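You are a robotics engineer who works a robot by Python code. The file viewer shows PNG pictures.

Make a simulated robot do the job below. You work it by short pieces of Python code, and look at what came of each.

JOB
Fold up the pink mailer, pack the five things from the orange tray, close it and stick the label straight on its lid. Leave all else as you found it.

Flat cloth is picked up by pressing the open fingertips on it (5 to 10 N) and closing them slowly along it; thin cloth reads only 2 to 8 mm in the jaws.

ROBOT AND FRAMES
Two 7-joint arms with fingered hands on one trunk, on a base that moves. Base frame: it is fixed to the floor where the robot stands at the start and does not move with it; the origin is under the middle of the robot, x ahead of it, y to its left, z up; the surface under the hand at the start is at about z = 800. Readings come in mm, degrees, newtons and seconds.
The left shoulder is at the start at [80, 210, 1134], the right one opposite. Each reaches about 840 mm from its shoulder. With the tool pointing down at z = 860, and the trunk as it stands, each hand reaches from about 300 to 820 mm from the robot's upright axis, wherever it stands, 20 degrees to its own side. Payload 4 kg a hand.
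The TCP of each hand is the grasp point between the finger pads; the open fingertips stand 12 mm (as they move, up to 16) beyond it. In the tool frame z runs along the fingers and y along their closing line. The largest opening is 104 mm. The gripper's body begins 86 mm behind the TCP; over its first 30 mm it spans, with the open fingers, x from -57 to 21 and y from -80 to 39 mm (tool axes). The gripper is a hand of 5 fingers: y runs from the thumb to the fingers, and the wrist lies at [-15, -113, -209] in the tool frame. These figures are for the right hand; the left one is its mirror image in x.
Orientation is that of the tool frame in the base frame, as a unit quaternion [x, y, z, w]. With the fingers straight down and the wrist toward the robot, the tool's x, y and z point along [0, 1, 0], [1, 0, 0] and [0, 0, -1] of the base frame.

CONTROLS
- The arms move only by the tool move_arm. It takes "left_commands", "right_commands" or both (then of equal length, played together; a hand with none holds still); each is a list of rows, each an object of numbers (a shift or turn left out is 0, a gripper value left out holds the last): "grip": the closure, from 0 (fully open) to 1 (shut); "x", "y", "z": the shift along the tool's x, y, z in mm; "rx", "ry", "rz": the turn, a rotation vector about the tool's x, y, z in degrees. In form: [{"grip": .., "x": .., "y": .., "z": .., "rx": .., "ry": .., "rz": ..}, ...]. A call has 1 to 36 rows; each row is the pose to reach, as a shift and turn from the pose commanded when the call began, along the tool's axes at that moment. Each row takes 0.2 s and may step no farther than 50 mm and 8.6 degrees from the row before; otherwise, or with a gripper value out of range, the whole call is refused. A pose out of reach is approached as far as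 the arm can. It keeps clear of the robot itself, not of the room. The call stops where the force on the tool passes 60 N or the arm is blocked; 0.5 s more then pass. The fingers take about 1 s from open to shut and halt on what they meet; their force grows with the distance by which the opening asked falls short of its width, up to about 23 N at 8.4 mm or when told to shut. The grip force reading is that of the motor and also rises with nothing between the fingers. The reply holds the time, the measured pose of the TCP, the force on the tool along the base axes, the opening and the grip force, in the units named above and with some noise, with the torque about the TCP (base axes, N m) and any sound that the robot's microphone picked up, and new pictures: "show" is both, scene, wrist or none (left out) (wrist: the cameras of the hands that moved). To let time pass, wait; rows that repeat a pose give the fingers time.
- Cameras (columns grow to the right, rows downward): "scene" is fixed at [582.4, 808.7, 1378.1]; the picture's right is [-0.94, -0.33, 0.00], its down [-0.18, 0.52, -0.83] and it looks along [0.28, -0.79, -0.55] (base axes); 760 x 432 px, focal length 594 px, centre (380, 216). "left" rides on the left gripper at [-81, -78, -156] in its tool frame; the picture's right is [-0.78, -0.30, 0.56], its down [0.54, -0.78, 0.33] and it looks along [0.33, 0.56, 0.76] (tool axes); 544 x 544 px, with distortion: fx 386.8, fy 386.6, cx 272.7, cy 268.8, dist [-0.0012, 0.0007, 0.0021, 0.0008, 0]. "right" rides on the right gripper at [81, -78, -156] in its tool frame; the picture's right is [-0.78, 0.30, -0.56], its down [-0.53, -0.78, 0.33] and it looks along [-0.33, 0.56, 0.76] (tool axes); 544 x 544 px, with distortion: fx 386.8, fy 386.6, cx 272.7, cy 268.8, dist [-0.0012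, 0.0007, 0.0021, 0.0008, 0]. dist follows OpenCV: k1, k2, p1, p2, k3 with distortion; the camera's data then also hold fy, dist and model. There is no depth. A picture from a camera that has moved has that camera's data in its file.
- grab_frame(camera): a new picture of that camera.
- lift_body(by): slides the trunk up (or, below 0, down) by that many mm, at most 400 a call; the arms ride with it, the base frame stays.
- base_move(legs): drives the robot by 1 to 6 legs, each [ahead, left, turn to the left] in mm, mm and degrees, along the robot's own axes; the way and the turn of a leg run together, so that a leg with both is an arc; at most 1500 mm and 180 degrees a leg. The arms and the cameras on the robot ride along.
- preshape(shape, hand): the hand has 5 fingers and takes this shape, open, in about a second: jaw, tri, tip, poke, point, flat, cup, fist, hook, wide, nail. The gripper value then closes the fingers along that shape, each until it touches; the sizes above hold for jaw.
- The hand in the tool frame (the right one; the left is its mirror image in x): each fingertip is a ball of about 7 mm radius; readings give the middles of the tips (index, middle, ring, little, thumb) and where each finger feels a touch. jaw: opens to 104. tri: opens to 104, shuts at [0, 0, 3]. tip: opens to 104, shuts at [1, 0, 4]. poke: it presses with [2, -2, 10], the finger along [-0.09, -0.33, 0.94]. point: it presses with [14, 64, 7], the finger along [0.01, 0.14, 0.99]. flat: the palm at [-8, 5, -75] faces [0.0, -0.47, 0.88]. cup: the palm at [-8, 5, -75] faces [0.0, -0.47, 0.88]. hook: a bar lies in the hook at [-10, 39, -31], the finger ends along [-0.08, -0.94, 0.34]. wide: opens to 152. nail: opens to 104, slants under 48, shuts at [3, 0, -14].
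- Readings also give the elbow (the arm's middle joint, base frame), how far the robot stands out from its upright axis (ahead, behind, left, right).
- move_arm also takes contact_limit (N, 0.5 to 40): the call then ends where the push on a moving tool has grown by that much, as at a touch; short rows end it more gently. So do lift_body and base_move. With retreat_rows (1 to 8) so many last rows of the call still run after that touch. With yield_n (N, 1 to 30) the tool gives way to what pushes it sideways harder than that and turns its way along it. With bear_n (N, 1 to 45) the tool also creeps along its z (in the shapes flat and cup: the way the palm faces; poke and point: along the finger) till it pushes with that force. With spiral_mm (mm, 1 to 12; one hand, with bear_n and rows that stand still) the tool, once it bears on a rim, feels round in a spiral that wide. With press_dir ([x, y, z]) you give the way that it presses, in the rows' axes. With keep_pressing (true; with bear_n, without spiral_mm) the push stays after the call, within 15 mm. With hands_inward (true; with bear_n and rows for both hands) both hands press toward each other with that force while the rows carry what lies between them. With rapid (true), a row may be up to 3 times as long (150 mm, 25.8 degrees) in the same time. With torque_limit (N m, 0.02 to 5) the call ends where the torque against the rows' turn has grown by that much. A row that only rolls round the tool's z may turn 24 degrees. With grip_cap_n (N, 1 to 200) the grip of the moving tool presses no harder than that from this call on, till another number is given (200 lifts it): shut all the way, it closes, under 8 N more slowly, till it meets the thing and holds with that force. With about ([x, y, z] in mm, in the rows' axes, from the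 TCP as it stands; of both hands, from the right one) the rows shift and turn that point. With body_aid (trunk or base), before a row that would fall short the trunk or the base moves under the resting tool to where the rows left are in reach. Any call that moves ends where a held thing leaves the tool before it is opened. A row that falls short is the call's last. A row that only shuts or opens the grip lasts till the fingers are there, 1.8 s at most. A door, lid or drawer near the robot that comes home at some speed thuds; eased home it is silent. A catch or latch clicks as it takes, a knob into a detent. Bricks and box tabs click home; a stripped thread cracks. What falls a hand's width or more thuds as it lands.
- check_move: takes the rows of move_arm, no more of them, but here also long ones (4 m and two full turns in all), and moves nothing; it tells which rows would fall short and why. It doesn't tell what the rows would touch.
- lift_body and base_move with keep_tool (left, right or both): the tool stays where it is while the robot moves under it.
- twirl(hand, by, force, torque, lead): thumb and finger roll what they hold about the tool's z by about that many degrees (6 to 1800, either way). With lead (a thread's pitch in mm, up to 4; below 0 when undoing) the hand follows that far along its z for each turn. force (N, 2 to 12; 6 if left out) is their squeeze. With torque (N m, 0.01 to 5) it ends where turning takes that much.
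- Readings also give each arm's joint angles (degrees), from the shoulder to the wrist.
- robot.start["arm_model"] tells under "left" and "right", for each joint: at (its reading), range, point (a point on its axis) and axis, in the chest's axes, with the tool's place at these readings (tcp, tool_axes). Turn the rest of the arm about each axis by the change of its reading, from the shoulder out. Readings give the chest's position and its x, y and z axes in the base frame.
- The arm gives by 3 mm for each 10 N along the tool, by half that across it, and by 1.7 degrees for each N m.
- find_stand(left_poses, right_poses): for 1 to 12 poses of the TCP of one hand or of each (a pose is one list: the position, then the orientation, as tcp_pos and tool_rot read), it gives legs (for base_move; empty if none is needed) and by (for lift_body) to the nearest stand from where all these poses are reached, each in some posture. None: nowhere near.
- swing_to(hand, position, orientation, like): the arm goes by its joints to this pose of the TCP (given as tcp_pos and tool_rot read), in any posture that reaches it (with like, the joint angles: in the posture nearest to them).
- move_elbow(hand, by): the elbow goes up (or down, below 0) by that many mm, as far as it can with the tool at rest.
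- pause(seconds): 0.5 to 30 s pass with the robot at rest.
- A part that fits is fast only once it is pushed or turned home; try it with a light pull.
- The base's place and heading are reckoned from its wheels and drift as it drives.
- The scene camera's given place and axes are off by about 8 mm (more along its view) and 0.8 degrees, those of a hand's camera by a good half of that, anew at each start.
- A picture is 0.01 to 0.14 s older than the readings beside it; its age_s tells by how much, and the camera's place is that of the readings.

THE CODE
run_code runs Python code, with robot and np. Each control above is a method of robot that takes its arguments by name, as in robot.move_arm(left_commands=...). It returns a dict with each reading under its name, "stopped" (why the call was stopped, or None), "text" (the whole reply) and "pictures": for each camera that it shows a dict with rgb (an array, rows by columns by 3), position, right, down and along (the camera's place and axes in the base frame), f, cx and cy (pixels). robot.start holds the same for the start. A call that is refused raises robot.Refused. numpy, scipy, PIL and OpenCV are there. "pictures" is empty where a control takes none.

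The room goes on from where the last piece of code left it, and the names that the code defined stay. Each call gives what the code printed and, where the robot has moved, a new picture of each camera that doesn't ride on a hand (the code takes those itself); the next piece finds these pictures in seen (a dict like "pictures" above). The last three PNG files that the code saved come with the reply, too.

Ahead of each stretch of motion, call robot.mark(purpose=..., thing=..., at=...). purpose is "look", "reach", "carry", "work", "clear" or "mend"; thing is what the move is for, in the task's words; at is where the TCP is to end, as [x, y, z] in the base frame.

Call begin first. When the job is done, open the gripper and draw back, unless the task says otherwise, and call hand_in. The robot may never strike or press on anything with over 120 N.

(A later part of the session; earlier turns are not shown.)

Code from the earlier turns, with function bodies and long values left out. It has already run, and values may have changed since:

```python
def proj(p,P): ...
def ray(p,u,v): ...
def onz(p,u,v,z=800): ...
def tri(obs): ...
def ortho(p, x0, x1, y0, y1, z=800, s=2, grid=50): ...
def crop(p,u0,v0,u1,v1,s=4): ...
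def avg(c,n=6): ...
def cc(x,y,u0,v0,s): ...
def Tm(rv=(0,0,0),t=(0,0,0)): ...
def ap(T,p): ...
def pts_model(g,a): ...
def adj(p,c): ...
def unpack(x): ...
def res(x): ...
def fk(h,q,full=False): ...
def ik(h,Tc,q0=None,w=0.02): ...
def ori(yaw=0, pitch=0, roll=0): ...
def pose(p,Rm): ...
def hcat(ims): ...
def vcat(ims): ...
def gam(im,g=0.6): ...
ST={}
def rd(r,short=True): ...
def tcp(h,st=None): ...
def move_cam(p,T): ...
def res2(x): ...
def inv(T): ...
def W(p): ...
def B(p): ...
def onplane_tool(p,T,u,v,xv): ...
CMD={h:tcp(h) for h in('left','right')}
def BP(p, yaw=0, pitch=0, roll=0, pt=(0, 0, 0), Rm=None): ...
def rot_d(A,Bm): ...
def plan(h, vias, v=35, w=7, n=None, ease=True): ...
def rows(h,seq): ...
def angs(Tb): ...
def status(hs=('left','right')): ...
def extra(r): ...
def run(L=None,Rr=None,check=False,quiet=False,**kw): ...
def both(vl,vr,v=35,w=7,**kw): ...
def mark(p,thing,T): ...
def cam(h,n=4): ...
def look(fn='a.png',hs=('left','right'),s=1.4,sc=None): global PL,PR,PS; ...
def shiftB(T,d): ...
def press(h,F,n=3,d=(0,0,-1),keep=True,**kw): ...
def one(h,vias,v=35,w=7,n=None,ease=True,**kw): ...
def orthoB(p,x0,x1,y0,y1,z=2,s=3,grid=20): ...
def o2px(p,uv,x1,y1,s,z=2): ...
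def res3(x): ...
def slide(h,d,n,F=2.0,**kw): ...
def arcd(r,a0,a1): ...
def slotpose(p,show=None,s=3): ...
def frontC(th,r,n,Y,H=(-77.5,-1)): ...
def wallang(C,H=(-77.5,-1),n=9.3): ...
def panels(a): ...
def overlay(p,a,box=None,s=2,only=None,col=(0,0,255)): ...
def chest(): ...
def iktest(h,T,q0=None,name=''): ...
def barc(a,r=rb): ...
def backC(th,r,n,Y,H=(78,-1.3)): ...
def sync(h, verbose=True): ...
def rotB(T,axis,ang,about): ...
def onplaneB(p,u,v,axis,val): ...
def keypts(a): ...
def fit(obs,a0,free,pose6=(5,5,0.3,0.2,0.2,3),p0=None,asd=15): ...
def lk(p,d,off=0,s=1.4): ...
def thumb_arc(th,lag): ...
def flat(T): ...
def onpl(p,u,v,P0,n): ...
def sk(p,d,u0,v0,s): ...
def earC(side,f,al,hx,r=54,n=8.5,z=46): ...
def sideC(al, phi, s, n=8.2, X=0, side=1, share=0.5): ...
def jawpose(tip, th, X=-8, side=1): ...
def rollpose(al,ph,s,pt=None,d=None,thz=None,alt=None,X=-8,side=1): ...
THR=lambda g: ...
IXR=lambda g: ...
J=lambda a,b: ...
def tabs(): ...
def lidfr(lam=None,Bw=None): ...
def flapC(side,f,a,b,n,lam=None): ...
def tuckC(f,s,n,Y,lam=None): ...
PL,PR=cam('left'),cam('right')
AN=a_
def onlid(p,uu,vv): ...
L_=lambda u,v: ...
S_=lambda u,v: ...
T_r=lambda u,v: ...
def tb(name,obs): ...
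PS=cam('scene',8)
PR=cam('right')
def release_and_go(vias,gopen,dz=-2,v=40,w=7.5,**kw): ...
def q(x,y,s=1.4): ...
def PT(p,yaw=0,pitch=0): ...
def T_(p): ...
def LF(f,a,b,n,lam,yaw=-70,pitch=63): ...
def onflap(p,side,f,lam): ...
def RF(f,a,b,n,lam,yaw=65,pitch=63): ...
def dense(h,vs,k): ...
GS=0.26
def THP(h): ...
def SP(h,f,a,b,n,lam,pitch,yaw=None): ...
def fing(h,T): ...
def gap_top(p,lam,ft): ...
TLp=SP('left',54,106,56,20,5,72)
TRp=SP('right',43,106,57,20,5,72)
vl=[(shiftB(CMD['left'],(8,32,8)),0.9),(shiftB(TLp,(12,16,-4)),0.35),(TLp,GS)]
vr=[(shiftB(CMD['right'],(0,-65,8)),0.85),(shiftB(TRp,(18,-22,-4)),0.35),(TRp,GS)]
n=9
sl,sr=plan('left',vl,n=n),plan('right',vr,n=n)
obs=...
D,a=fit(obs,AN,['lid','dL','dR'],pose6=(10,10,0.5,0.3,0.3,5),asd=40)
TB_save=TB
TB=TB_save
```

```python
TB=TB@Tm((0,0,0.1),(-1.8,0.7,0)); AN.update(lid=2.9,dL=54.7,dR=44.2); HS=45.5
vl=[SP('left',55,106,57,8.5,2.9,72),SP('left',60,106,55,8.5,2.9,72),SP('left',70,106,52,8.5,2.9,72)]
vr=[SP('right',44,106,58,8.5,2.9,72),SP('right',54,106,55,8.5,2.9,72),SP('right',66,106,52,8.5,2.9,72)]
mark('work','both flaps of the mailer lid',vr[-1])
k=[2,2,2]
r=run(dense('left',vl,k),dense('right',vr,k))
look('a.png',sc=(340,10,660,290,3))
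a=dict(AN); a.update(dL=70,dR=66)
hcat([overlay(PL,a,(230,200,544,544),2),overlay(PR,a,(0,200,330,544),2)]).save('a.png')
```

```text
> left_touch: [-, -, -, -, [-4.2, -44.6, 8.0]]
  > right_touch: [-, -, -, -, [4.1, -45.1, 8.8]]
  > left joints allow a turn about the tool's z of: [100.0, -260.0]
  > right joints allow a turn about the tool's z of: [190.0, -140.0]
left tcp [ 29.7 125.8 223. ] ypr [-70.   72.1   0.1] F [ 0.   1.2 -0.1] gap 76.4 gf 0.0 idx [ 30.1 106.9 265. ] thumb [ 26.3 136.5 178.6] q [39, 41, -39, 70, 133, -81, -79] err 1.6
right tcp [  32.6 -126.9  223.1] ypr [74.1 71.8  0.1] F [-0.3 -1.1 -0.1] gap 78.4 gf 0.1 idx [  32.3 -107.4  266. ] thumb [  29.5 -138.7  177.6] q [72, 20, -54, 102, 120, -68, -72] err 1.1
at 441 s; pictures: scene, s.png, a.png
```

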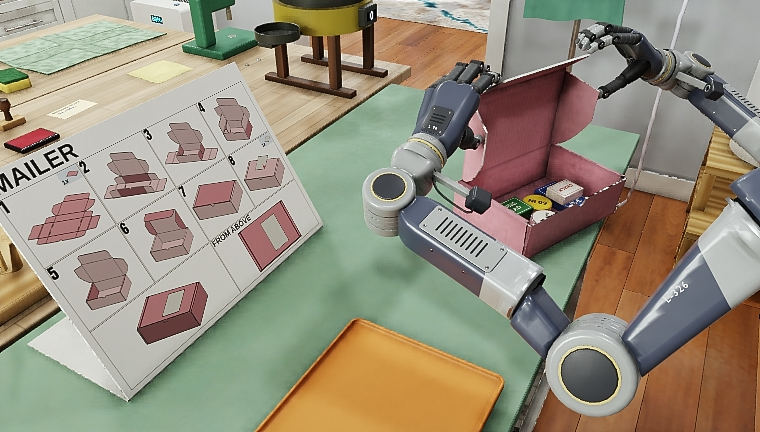

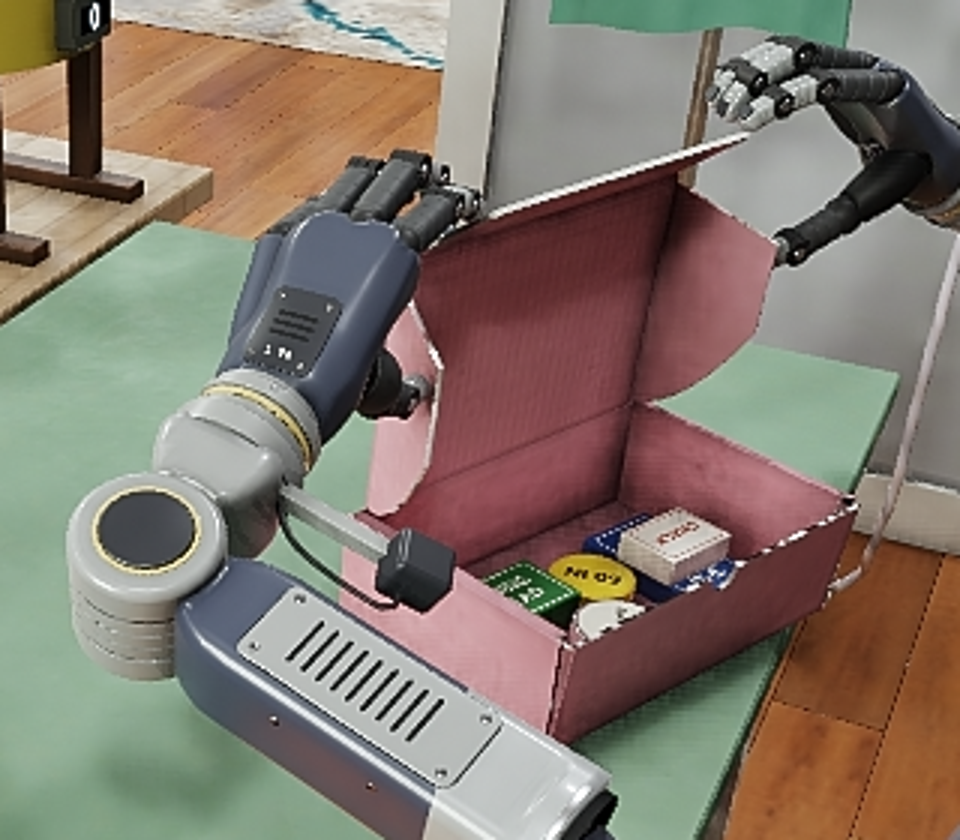

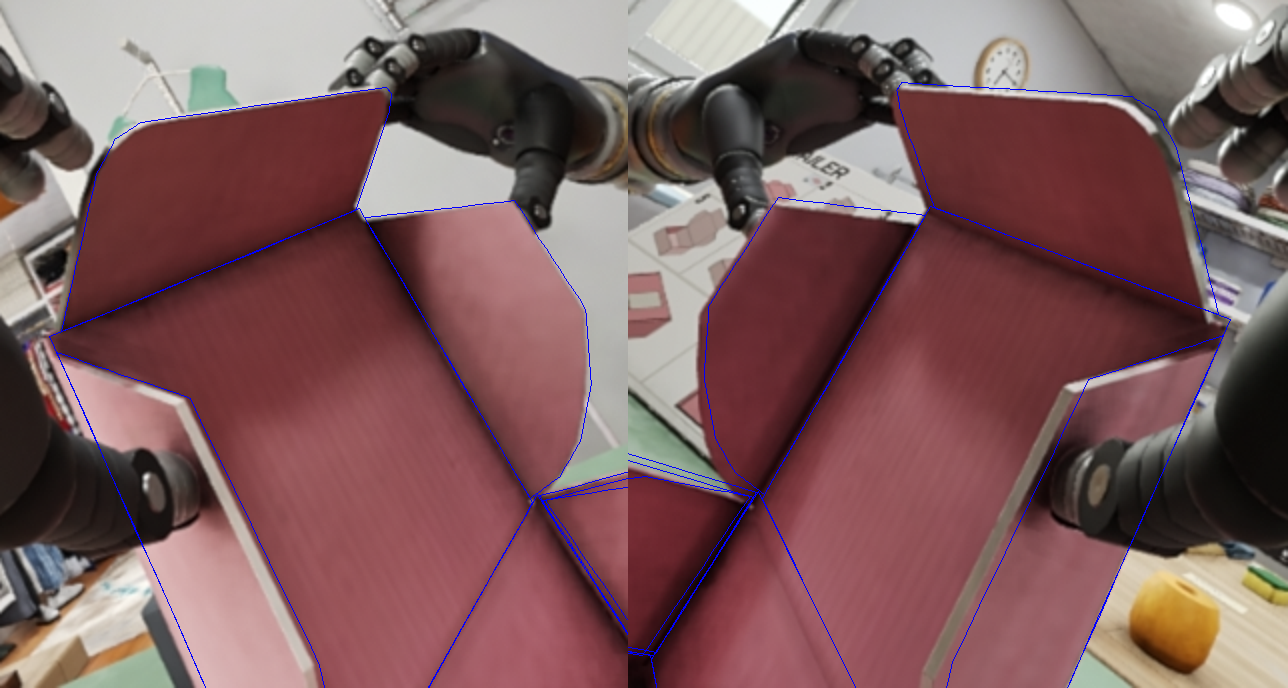

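```python
vl=[SP('left',f,106,b,8.5,2.9,72) for f,b in[(80,50.5),(91,49.5),(101,49.5)]]
vr=[SP('right',f,106,b,8.5,2.9,72) for f,b in[(77,50.5),(88,49.5),(99,49.5)]]
k=[1,1,2]
r=run(dense('left',vl,k),dense('right',vr,k))
look('a.png',sc=(340,10,660,290,3))
a=dict(AN); a.update(dL=101,dR=99)
hcat([overlay(PL,a,(200,200,544,544),2),overlay(PR,a,(0,200,344,544),2)]).save('a.png')
overlay(PS,a,(340,10,660,290),3).save('s.png')
```

```text
> left_touch: [-, -, -, -, [-1.1, -45.1, 9.2]]
  > right_touch: [[9.2, 35.9, 5.2], -, -, -, [0.9, -41.0, 10.0]]
  > left joints allow a turn about the tool's z of: [110.0, -230.0]
  > right joints allow a turn about the tool's z of: [80.0, -150.0]
left tcp [ 26.2  99.1 222.8] ypr [-70.1  72.1   0.2] F [ 0.1  1.9 -0.7] gap 75.9 gf 0.0 idx [ 26.5  80.2 264.8] thumb [ 22.2 110.  177.3] q [38, 38, -40, 75, 131, -78, -79] err 1.4
right tcp [ 26.4 -99.6 223.5] ypr [74.1 71.8  0.1] F [ 0.8 -2.2  0.3] gap 75.2 gf 1.6 idx [ 24.8 -81.9 261.6] thumb [  23.8 -109.7  181.3] q [71, 18, -57, 104, 117, -64, -72] err 0.7
at 443 s; pictures: scene, a.png, s.png
```

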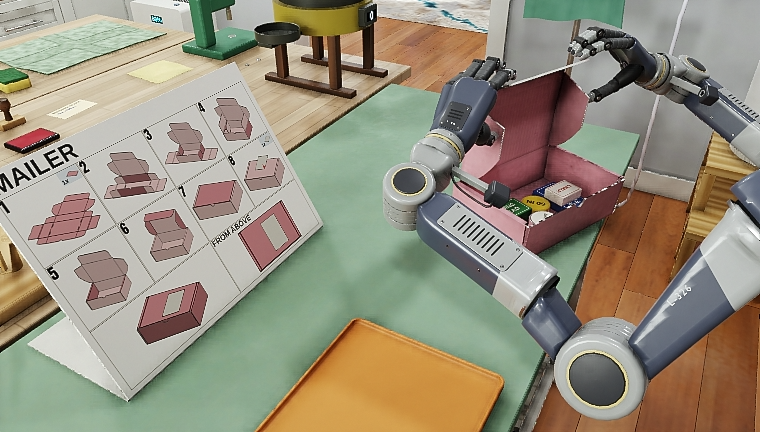

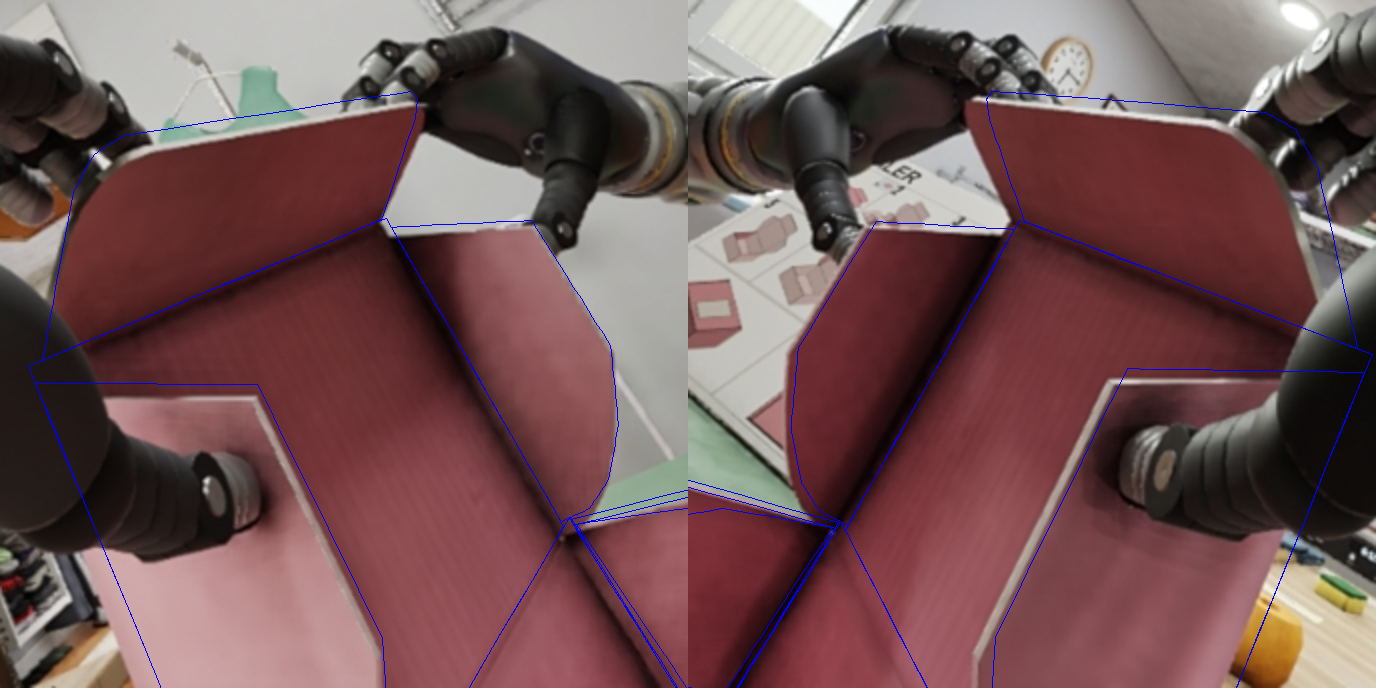

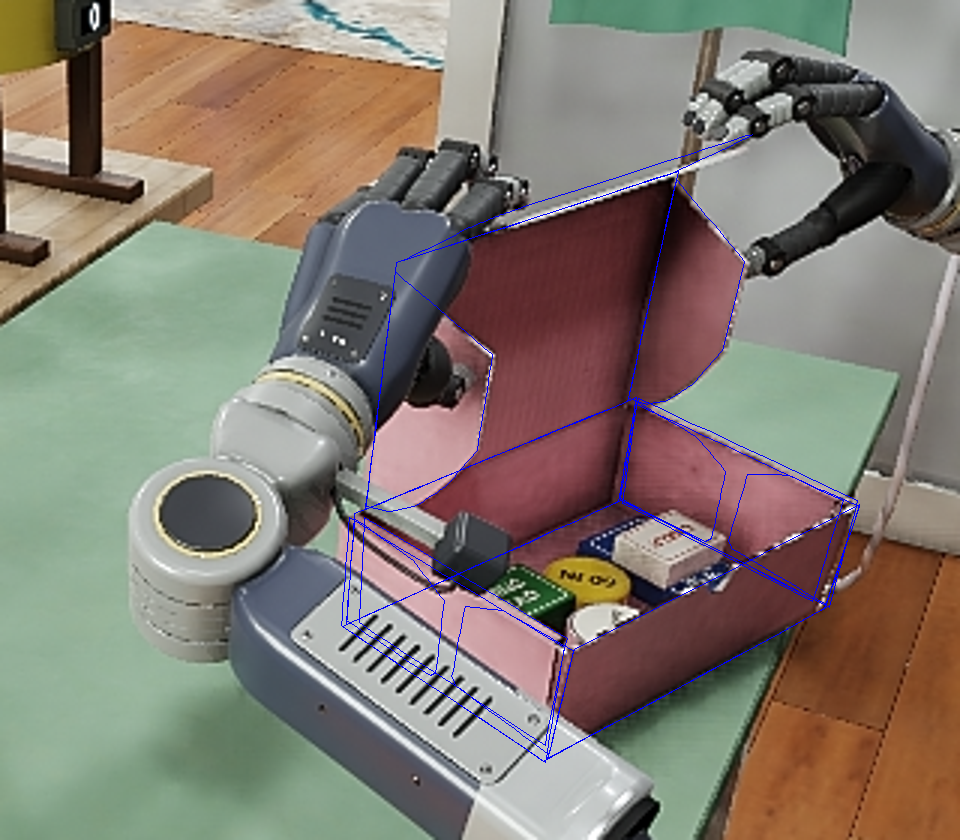

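```python
def arc(h,lams,f):
    return [(SP(h,f,np.interp(l,[3,15,27,40,55],[106,104,102,101,100]),49,8.5,l,np.interp(l,[3,15,27,40,55],[72,66,60,55,48])),GS) for l in lams]
for l in (10,20,33,45,55):
    print(l,[gap_top(x,l,51) for x in fing('right',arc('right',[l],99)[0][0])][:2])
lams=[4.5,8,13,18,23,27.5,31,33]
mark('work','lid of the mailer',arc('right',[55],99)[0][0])
r=run(arc('left',lams,101),arc('right',lams,99))
look('a.png',sc=(340,30,660,290,3))
a=dict(AN); a.update(dL=101,dR=99,lid=33)
overlay(PS,a,(340,30,660,290),3).save('s.png')
```

```text
10 [('tuck', 49, np.float64(0.8), -76), ('tuck', 34, np.float64(8.7), -80)]
20 [('tuck', 31, np.float64(2.5), -69), ('tuck', 15, np.float64(7.6), -73)]
33 [('tuck', 9, np.float64(-0.3), -62), ('tuck', 0, np.float64(3.5), -66)]
45 [('lid', 145, np.float64(-1.2), -56), ('lid', 133, np.float64(10.2), -60)]
55 [('lid', 129, np.float64(2.6), -50), ('lid', 115, np.float64(11.7), -54)]
  > left_touch: [-, [12.9, 43.0, 8.3], [29.2, 46.6, 3.5], -, -]
  > right_touch: [-, [-12.6, 42.9, 7.8], [-29.2, 46.1, 2.8], -, -]
  > left joints allow a turn about the tool's z of: [120.0, -210.0]
  > right joints allow a turn about the tool's z of: [130.0, -170.0]
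left tcp [-14.3  89.3 177.2] ypr [-70.1  58.4  -0. ] F [0.4 1.6 5.4] gap 75.8 gf 0.1 idx [-10.6  61.6 213.8] thumb [-22.1 110.1 136.3] q [48, 34, -47, 85, 118, -80, -72] err 4.5
right tcp [-12.6 -91.1 176.5] ypr [73.8 58.3 -0.3] F [-1.8 -3.3  4.1] gap 80.4 gf 0.0 idx [-11.3 -64.4 212.8] thumb [ -19.3 -112.4  133.7] q [80, 10, -62, 113, 97, -74, -64] err 3.2
at 445 s; pictures: scene, a.png, s.png
```

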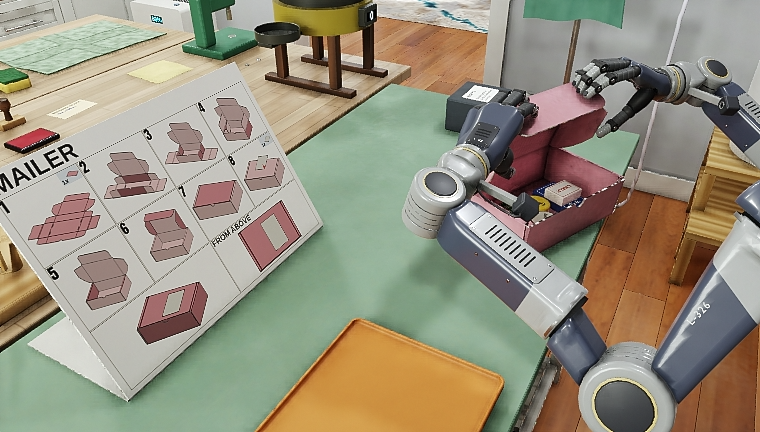

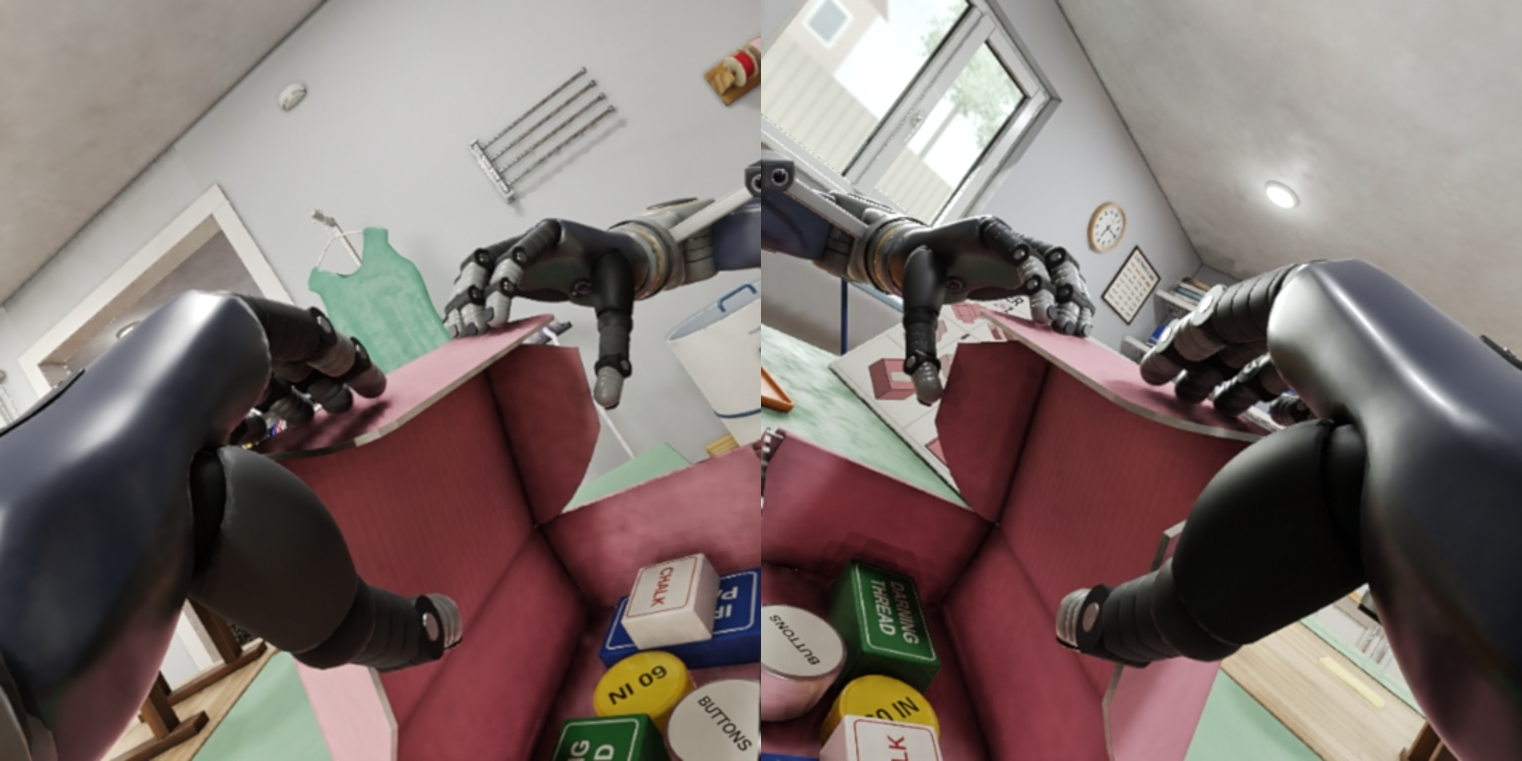

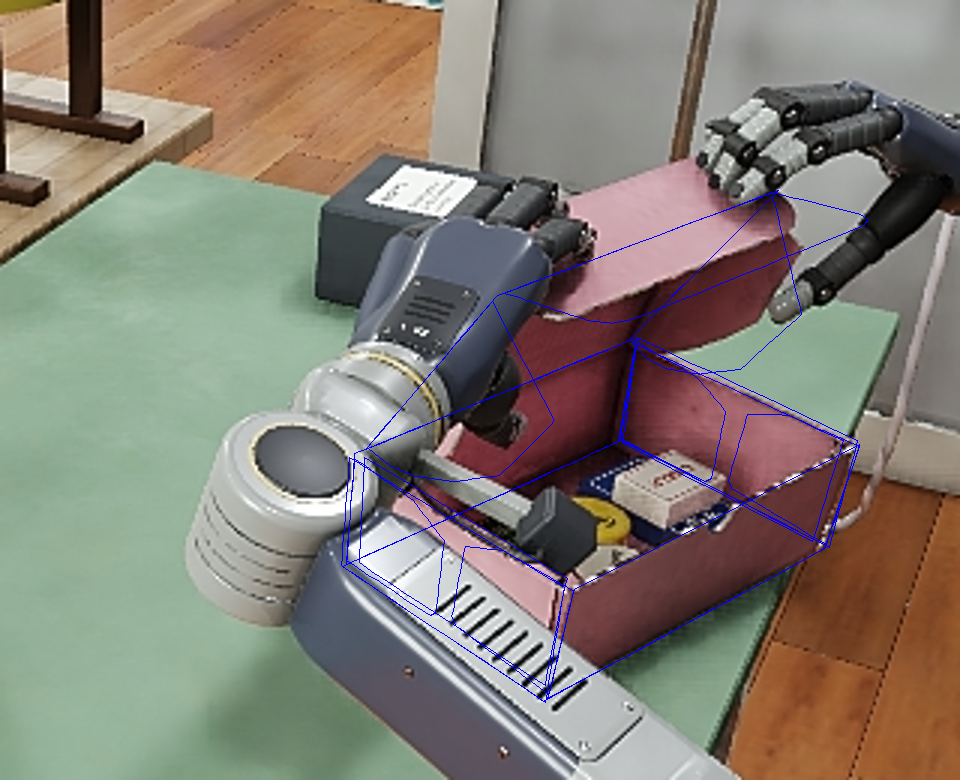

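```python
a0=dict(AN); a0.update(lid=17,dL=60,dR=55,tuck=80)
obs=lk(PL,{'lid0R':(537,526),'d1R':(580,347),'d2R':(600,430),'d2L':(397,728)})+lk(PR,{'lid0L':(997,525),'d1L':(957,343),'d2L':(937,432),'d2R':(1104,702),'outLF':(775,432)},761)+sk(PS,{'outLF':(562,584),'outRF':(854,440),'baseRF':(819,548),'lid0R':(630,342),'d1R':(803,248)},340,30,3)
D,a=fit(obs,a0,['lid','dL','dR'],pose6=(10,10,0.5,0.5,0.5,5),asd=40)
TB_save=TB; TB=TB@D
hcat([overlay(PL,a,(170,200,544,544),2),overlay(PR,a,(0,200,374,544),2)]).save('b.png')
overlay(PS,a,(420,30,660,290),3).save('s.png')
for h,sd,k_ in(('left',1,'dL'),('right',-1,'dR')):
    tips=B(ap(tcp(h),ST[h+'_fingertips'])); print(h,onflap(tips[4],sd,a[k_],a['lid']).round(1),[gap_top(x,a['lid'],80) for x in tips[:4]])
TB=TB_save
```

```text
pose [ 1.  -0.2 -1.6 -0.   0.1  0.6] angles {'lid': 19.8, 'dL': 71.6, 'dR': 82.5} res px [2.4 1.5 2.2 0.7 4.4 0.9 7.9 1.4 2.5 2.2 0.2 1.9 2.  2.4]
left [ 92.1  69.6 -22.7] [('tuck', 39, np.float64(-2.6), 62), ('tuck', 22, np.float64(-4.2), 67), ('tuck', 8, np.float64(-2.0), 73), ('tuck', 0, np.float64(2.0), 91)]
right [89.4 73.3 -7.6] [('tuck', 41, np.float64(-3.3), -64), ('tuck', 23, np.float64(-4.1), -67), ('tuck', 8, np.float64(-2.8), -74), ('tuck', 0, np.float64(3.6), -90)]
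at 445 s; pictures: b.png, s.png
```

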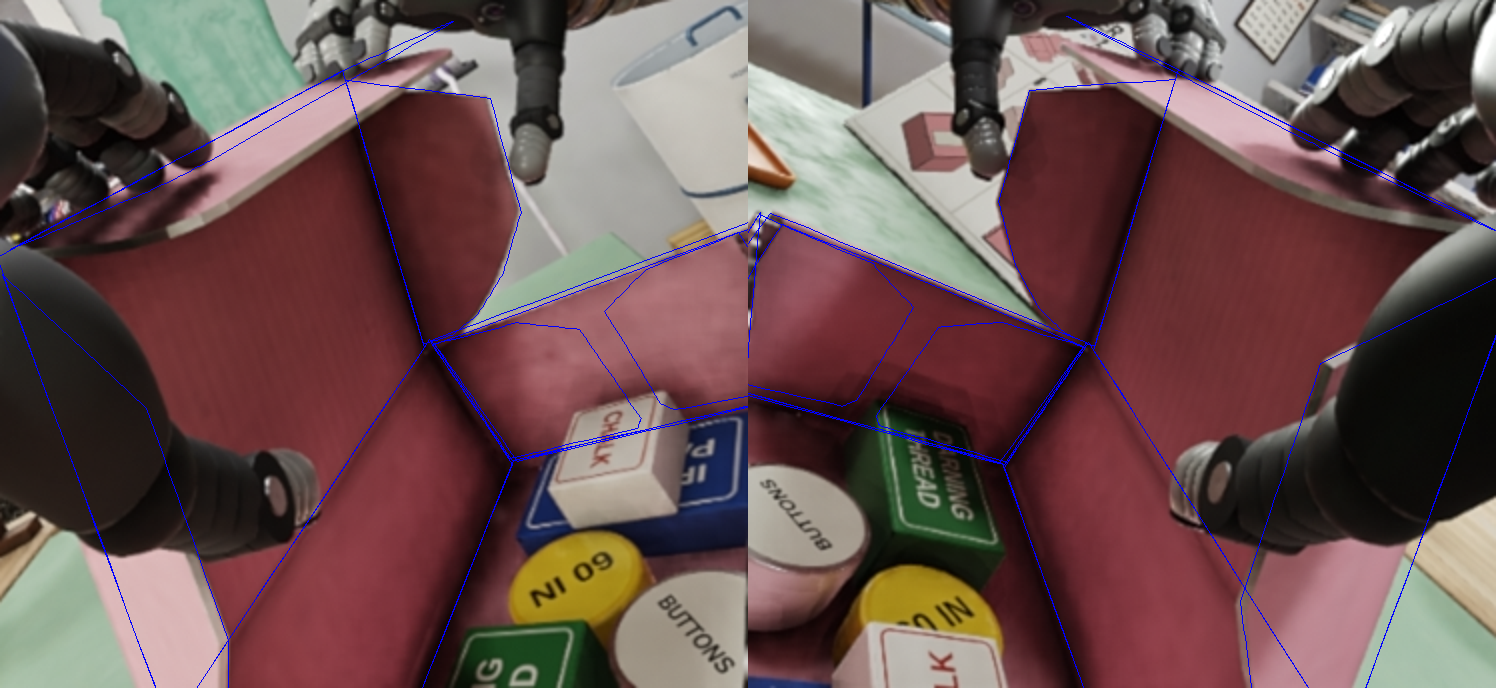

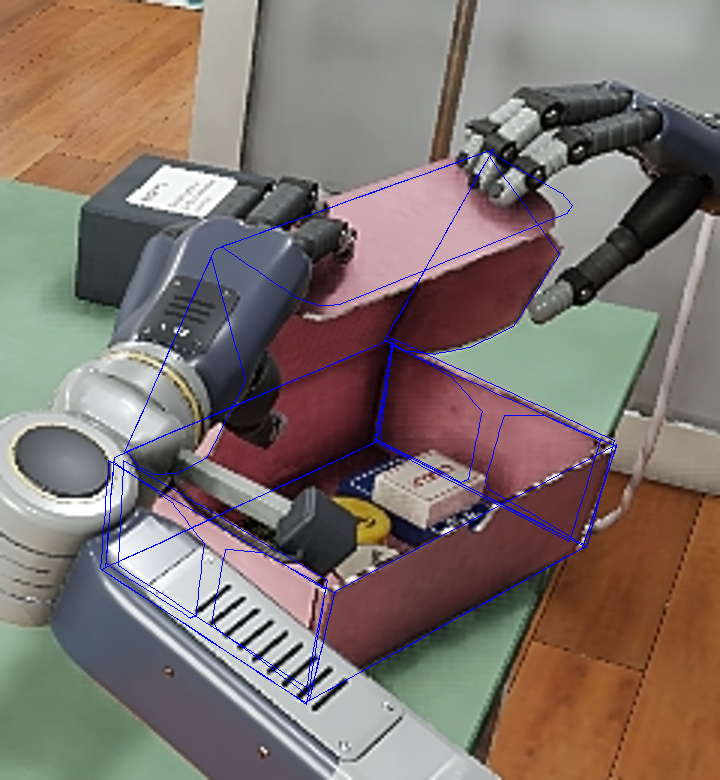

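```python
hcat([gam(crop(PL,360,335,440,405,9),0.6),gam(crop(PR,115,335,195,405,9),0.6)]).save('a.png')
```

```text
at 445 s; pictures: a.png
```

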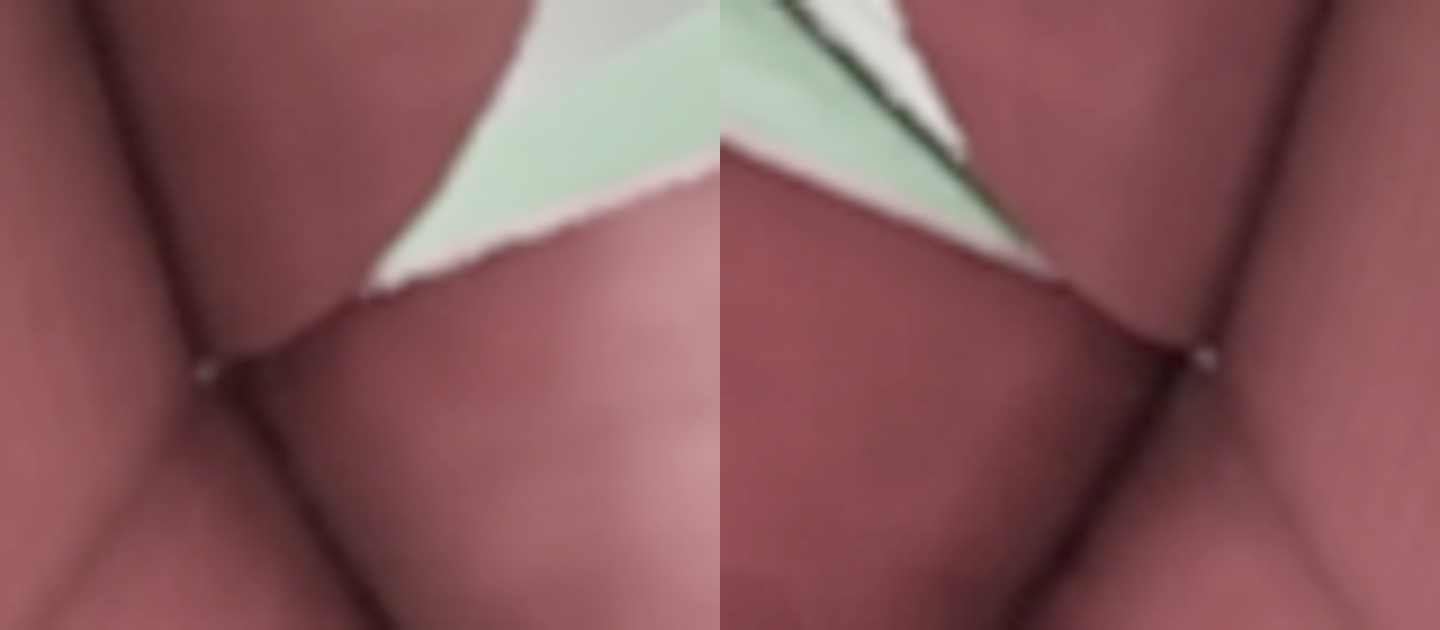

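```python
TB=TB@Tm((0,0,0.6),(1.0,-0.2,0)); AN.update(lid=19.8,dL=71.6,dR=82.5,tuck=90)
T1=SP('left',72,97,38,21,20,60)
vias=[shiftB(CMD['left'],(-8,14,16)),shiftB(CMD['left'],(-6,44,24)),T1]
print([gap_top(x,20,85) for x in fing('left',T1)],[gap_top(x,20,85) for x in fing('left',SP('left',98,97,32,8.5,20,60))])
mark('mend','left flap of the mailer lid',SP('left',98,97,32,8.5,20,60))
r=one('left',vias,v=22)
status(['right']); print(r.get('right_touch'))
look('a.png',sc=(340,30,660,290,3))
```

```text
[('tuck', 0, np.float64(10.4), 96), ('tuck', 0, np.float64(16.0), 101), ('tuck', 0, np.float64(28.5), 110), ('tuck', 0, np.float64(40.5), 129)] [('tuck', 0, np.float64(9.6), 69), ('tuck', 0, np.float64(13.3), 74), ('tuck', 0, np.float64(25.4), 82), ('tuck', 0, np.float64(37.4), 101)]
  > right_touch: [-, [-13.1, 42.3, 6.7], [-29.3, 44.4, 2.2], -, -]
  > left joints allow a turn about the tool's z of: [110.0, -250.0]
left tcp [ 21.4 123.  196.2] ypr [-70.1  60.1  -0. ] F [0.1 0.1 0.4] gap 74.8 gf 0.1 idx [ 24.7  96.4 233.6] thumb [ 14.1 142.7 154.6] q [43, 42, -42, 75, 123, -81, -74] err 3.0
right tcp [-15.7 -89.8 178.1] ypr [73.4 58.4 -0.5] F [-0.5  0.2  9.3] gap 78.9 gf 0.1 idx [-14.3 -63.1 214.5] thumb [ -22.4 -111.   135.2] q [80, 10, -62, 113, 97, -73, -63] err 4.4
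[None, [-13.1, 42.3, 6.7], [-29.3, 44.4, 2.2], None, None]
at 447 s; pictures: scene, a.png, s.png
```

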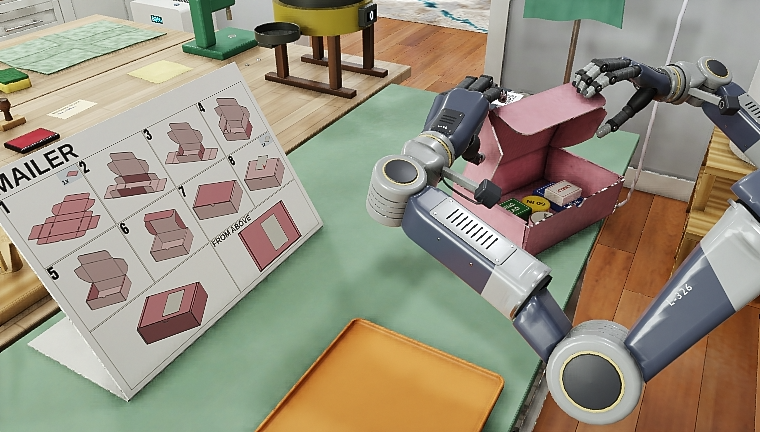

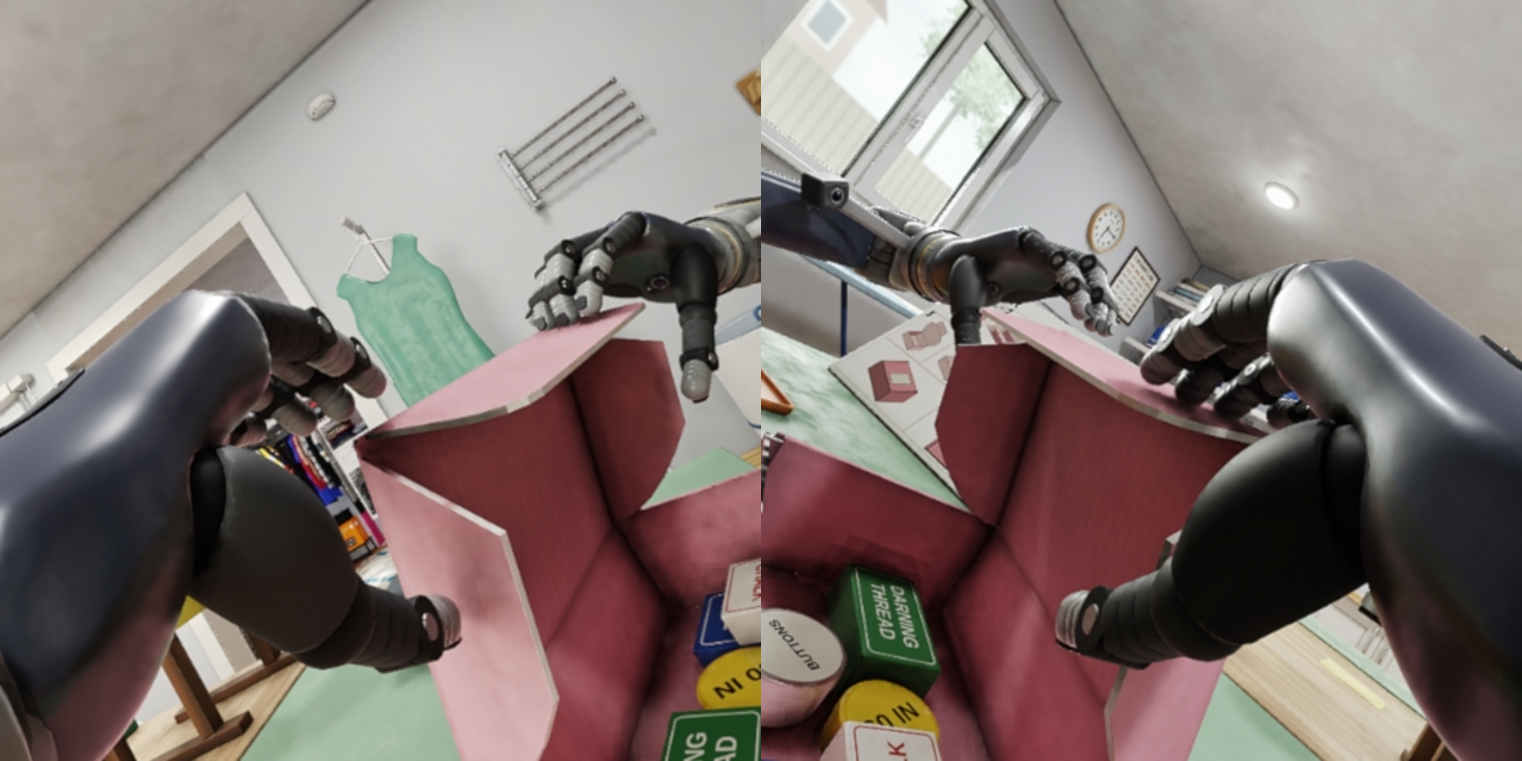

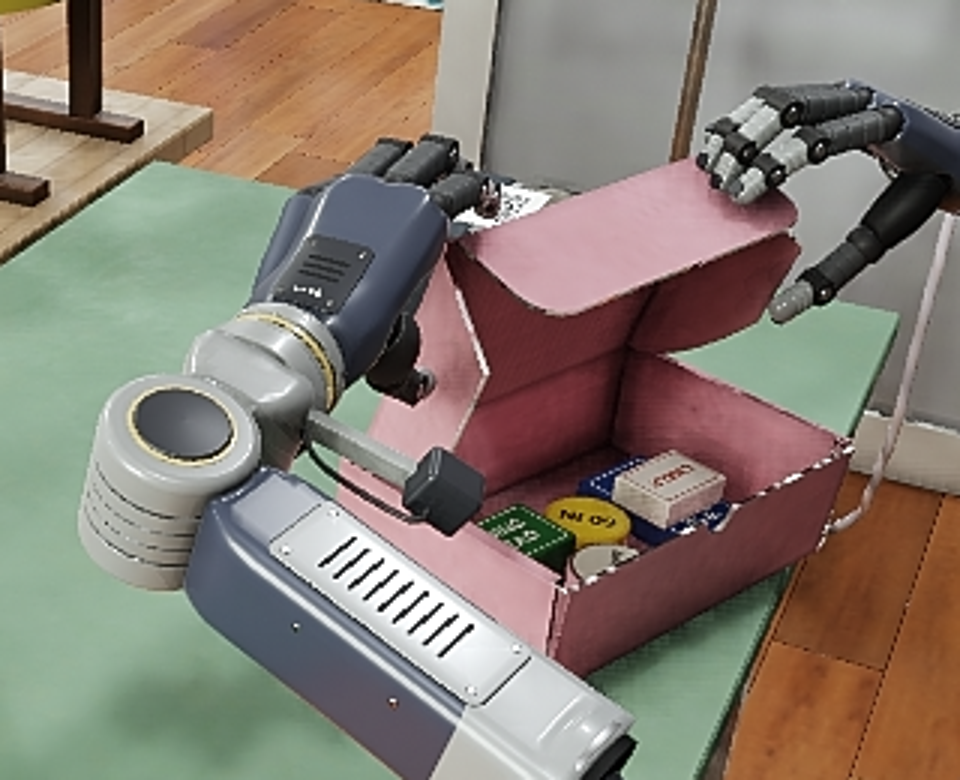

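```python
vl=[SP('left',f,97,b,8.5,20,60) for f,b in[(72,37),(85,35),(98,33)]]
mark('work','left flap of the mailer lid',vl[-1])
r=run(dense('left',vl,[2,2,2]),None,contact_limit=12)
if r['stopped']: sync('left')
status(['right'])
look('a.png',sc=(340,30,660,290,3))
```

```text
> left_touch: [-, -, -, -, [-1.2, -44.1, 8.2]]
  > right_touch: [-, [-13.1, 40.1, 7.0], [-29.2, 42.7, 2.9], -, -]
  > left joints allow a turn about the tool's z of: [110.0, -220.0]
left tcp [ 19.3  96.4 195.8] ypr [-70.  60.   0.] F [-0.8  1.5  0.8] gap 78.2 gf 0.1 idx [ 22.7  69.6 233.1] thumb [ 11.8 116.1 153.6] q [42, 40, -45, 79, 122, -77, -73] err 2.1
right tcp [-16.1 -89.9 178.6] ypr [73.4 58.3 -0.5] F [-1.2 -0.5  9.3] gap 78.5 gf 0.1 idx [-14.7 -63.1 214.9] thumb [ -22.8 -111.2  135.8] q [80, 10, -62, 113, 98, -73, -63] err 5.0
at 448 s; pictures: scene, a.png, s.png
```

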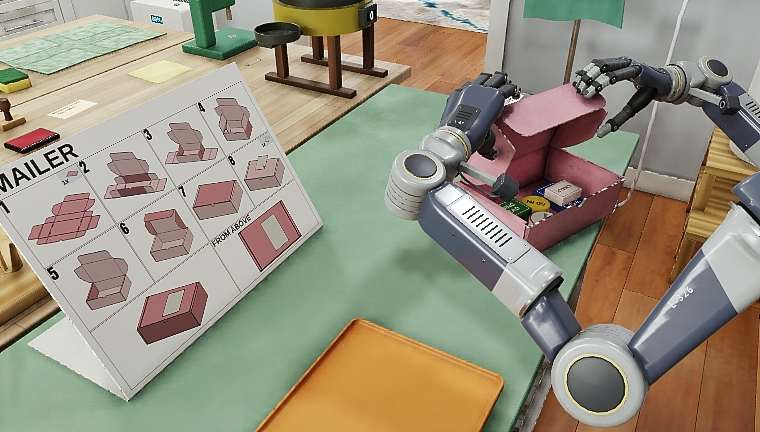

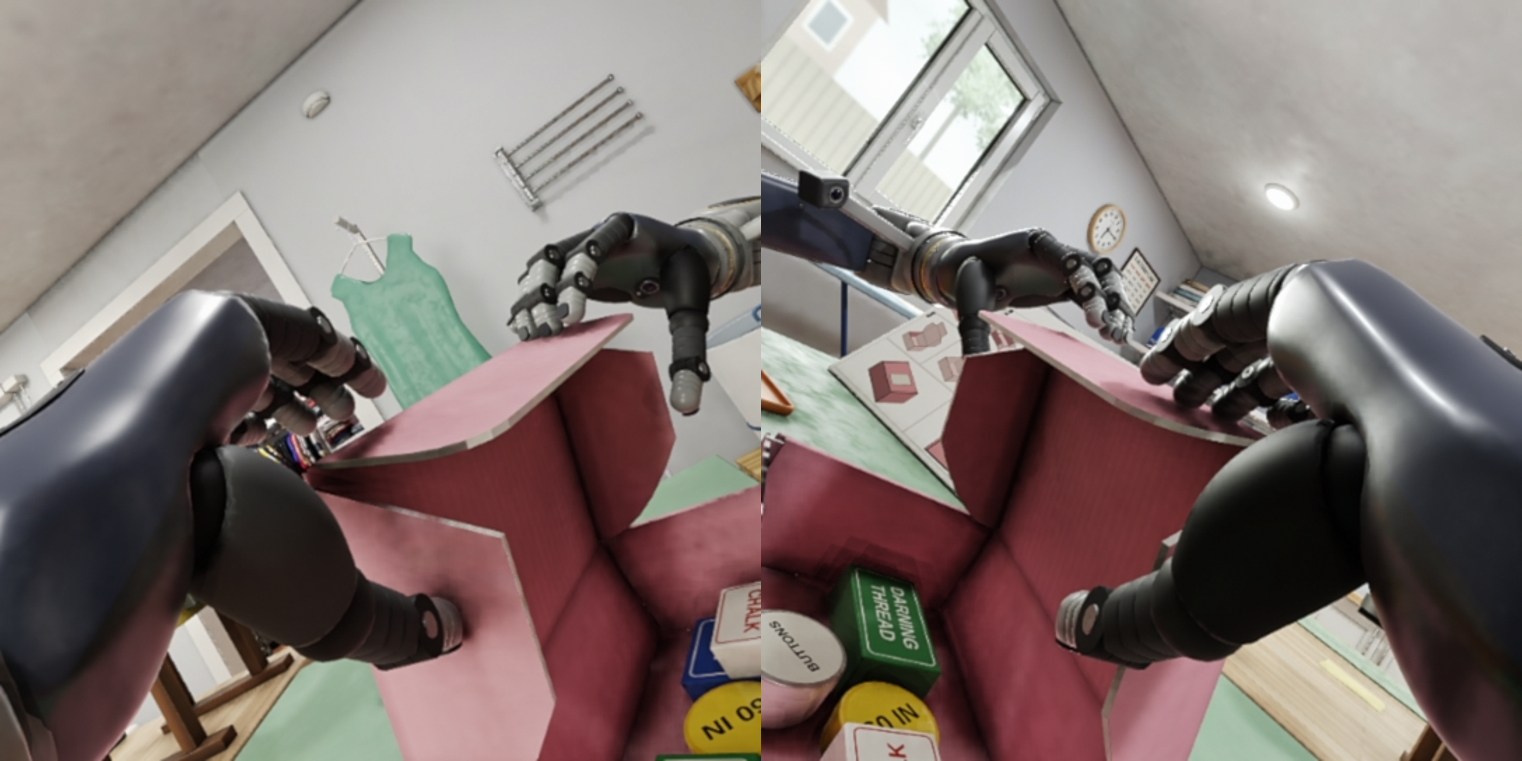

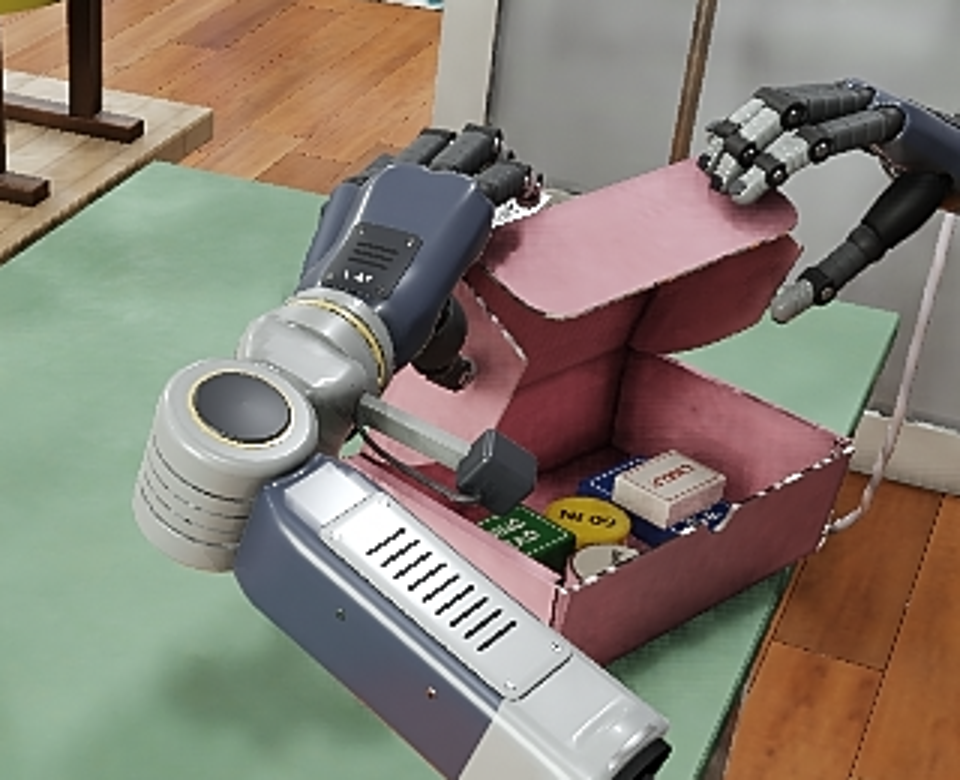

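```python
from scipy.optimize import brentq
def SL(l,gap=0.0,a=97,b=31,f=98,yaw=-70):
    g=lambda p:min(gap_top(x,l,85)[2] for x in fing('left',SP('left',f,a,b,8.5,l,p,yaw))[:3])-gap
    p=brentq(g,25,70); return SP('left',f,a,b,8.5,l,p,yaw),p
for l in (22,25,30,36,42,48,55):
    T,p=SL(l); print(l,round(p,1),[gap_top(x,l,85) for x in fing('left',T)][:2],B(ap(T,[THP('left')]))[0])
TR20=CMD['right'].copy()
Hh=lidfr()[0]
def RR(l,co=1.0):
    T=rotB(TR20,(0,-1,0),l-20,Hh)
    c=B(ap(T,[[-22,45.5,2]]))[0]
    return rotB(T,(0,1,0),(l-20)*(1-co),c)
for l in (20,30,40,50):
    T=RR(l,0.6); print(l,[gap_top(x,l,90) for x in fing('right',T)],B(ap(T,[THP('right')]))[0])
```

```text
22 48.5 [('tuck', 0, np.float64(0.0), 55), ('lid', 147, np.float64(13.4), 60)] [ 12.1 114.1 153.9]
25 38.4 [('lid', 139, np.float64(-0.0), 45), ('lid', 132, np.float64(14.4), 50)] [  8.1 114.1 150.4]
30 29.6 [('lid', 124, np.float64(-0.0), 38), ('lid', 116, np.float64(13.6), 43)] [  1.9 114.1 144. ]
36 25.3 [('lid', 115, np.float64(-0.0), 35), ('lid', 105, np.float64(12.6), 40)] [ -4.8 114.1 135.7]
Traceback (most recent call last):
  File "code192", line 6, in <module>
    T,p=SL(l); print(l,round(p,1),[gap_top(x,l,85) for x in fing('left',T)][:2],B(ap(T,[THP('left')]))[0])
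        ~~^^^
  File "code192", line 4, in SL
    p=brentq(g,25,70); return SP('left',f,a,b,8.5,l,p,yaw),p
ValueError: f(a) and f(b) must have different signs
at 448 s; pictures: none, as the robot has not moved
```

```python
g=lambda p:min(gap_top(x,20,85)[2] for x in fing('left',SP('left',98,97,33,8.5,20,p))[:3])-0.5
p20=brentq(g,25,70); print(p20)
def LL(l):
    p=np.interp(l,[20,25],[60,p20])
    return rotB(SP('left',98,97,33,8.5,20,p),(0,-1,0),l-20,Hh)
TR20=CMD['right'].copy(); Hh=lidfr()[0]
def RR(l,co=0.7):
    T=rotB(TR20,(0,-1,0),l-20,Hh)
    c=B(ap(T,[[-22,45.5,2]]))[0]
    return rotB(T,(0,1,0),(l-20)*(1-co),c)
for l in (20,30,40,50):
    T=RR(l); print(l,[gap_top(x,l,90) for x in fing('right',T)],B(ap(T,[THP('right')]))[0])
lams=[21.5,23.5,25.5,28,30]
mark('work','lid of the mailer',RR(48))
r=run([(LL(l),GS) for l in lams],[(RR(l),GS) for l in lams],contact_limit=8)
if r['stopped']: sync('left'); sync('right')
look('a.png',sc=(340,30,660,290,3))
```

```text
50.72544683650719
20 [('tuck', 40, np.float64(-0.4), -61), ('tuck', 24, np.float64(-6.4), -66), ('tuck', 9, np.float64(-9.1), -73), ('tuck', 0, np.float64(-3.9), -91)] [ -21.2 -110.3  134.1]
30 [('tuck', 39, np.float64(0.9), -61), ('tuck', 24, np.float64(-5.8), -66), ('tuck', 10, np.float64(-9.4), -73), ('tuck', 0, np.float64(-4.4), -91)] [ -34.1 -110.3  117.2]
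40 [('tuck', 39, np.float64(2.2), -61), ('tuck', 24, np.float64(-5.3), -66), ('tuck', 10, np.float64(-9.6), -73), ('tuck', 0, np.float64(-4.7), -91)] [ -44.  -110.3   97.9]
50 [('tuck', 38, np.float64(3.5), -61), ('tuck', 24, np.float64(-4.8), -66), ('tuck', 10, np.float64(-9.9), -73), ('lid', 149, np.float64(-4.9), -91)] [ -50.4 -110.3   76.5]
  > left_touch: [-, [10.3, 41.0, 7.3], -, -, [-0.9, -41.0, 8.6]]
  > right_touch: [-, -, [-28.8, 44.0, 4.1], -, -]
  > left joints allow a turn about the tool's z of: [120.0, -210.0]
  > right joints allow a turn about the tool's z of: [160.0, -270.0]
left tcp [  1.8  89.6 183.1] ypr [-69.7  54.3   9.4] F [ 0.6  2.6 -0.1] gap 78.3 gf 0.1 idx [  1.3  57.5 216.2] thumb [ -0.2 115.2 144.5] q [46, 38, -46, 87, 115, -78, -77] err 2.6
right tcp [-33.1 -88.6 161.5] ypr [73.1 60.1 -7.1] F [-0.5 -0.7  8.2] gap 79.0 gf 0.0 idx [-36.  -61.7 197.6] thumb [ -34.7 -110.   118.2] q [85, -3, -60, 114, 93, -85, -74] err 4.1
at 450 s; pictures: scene, a.png, s.png
```

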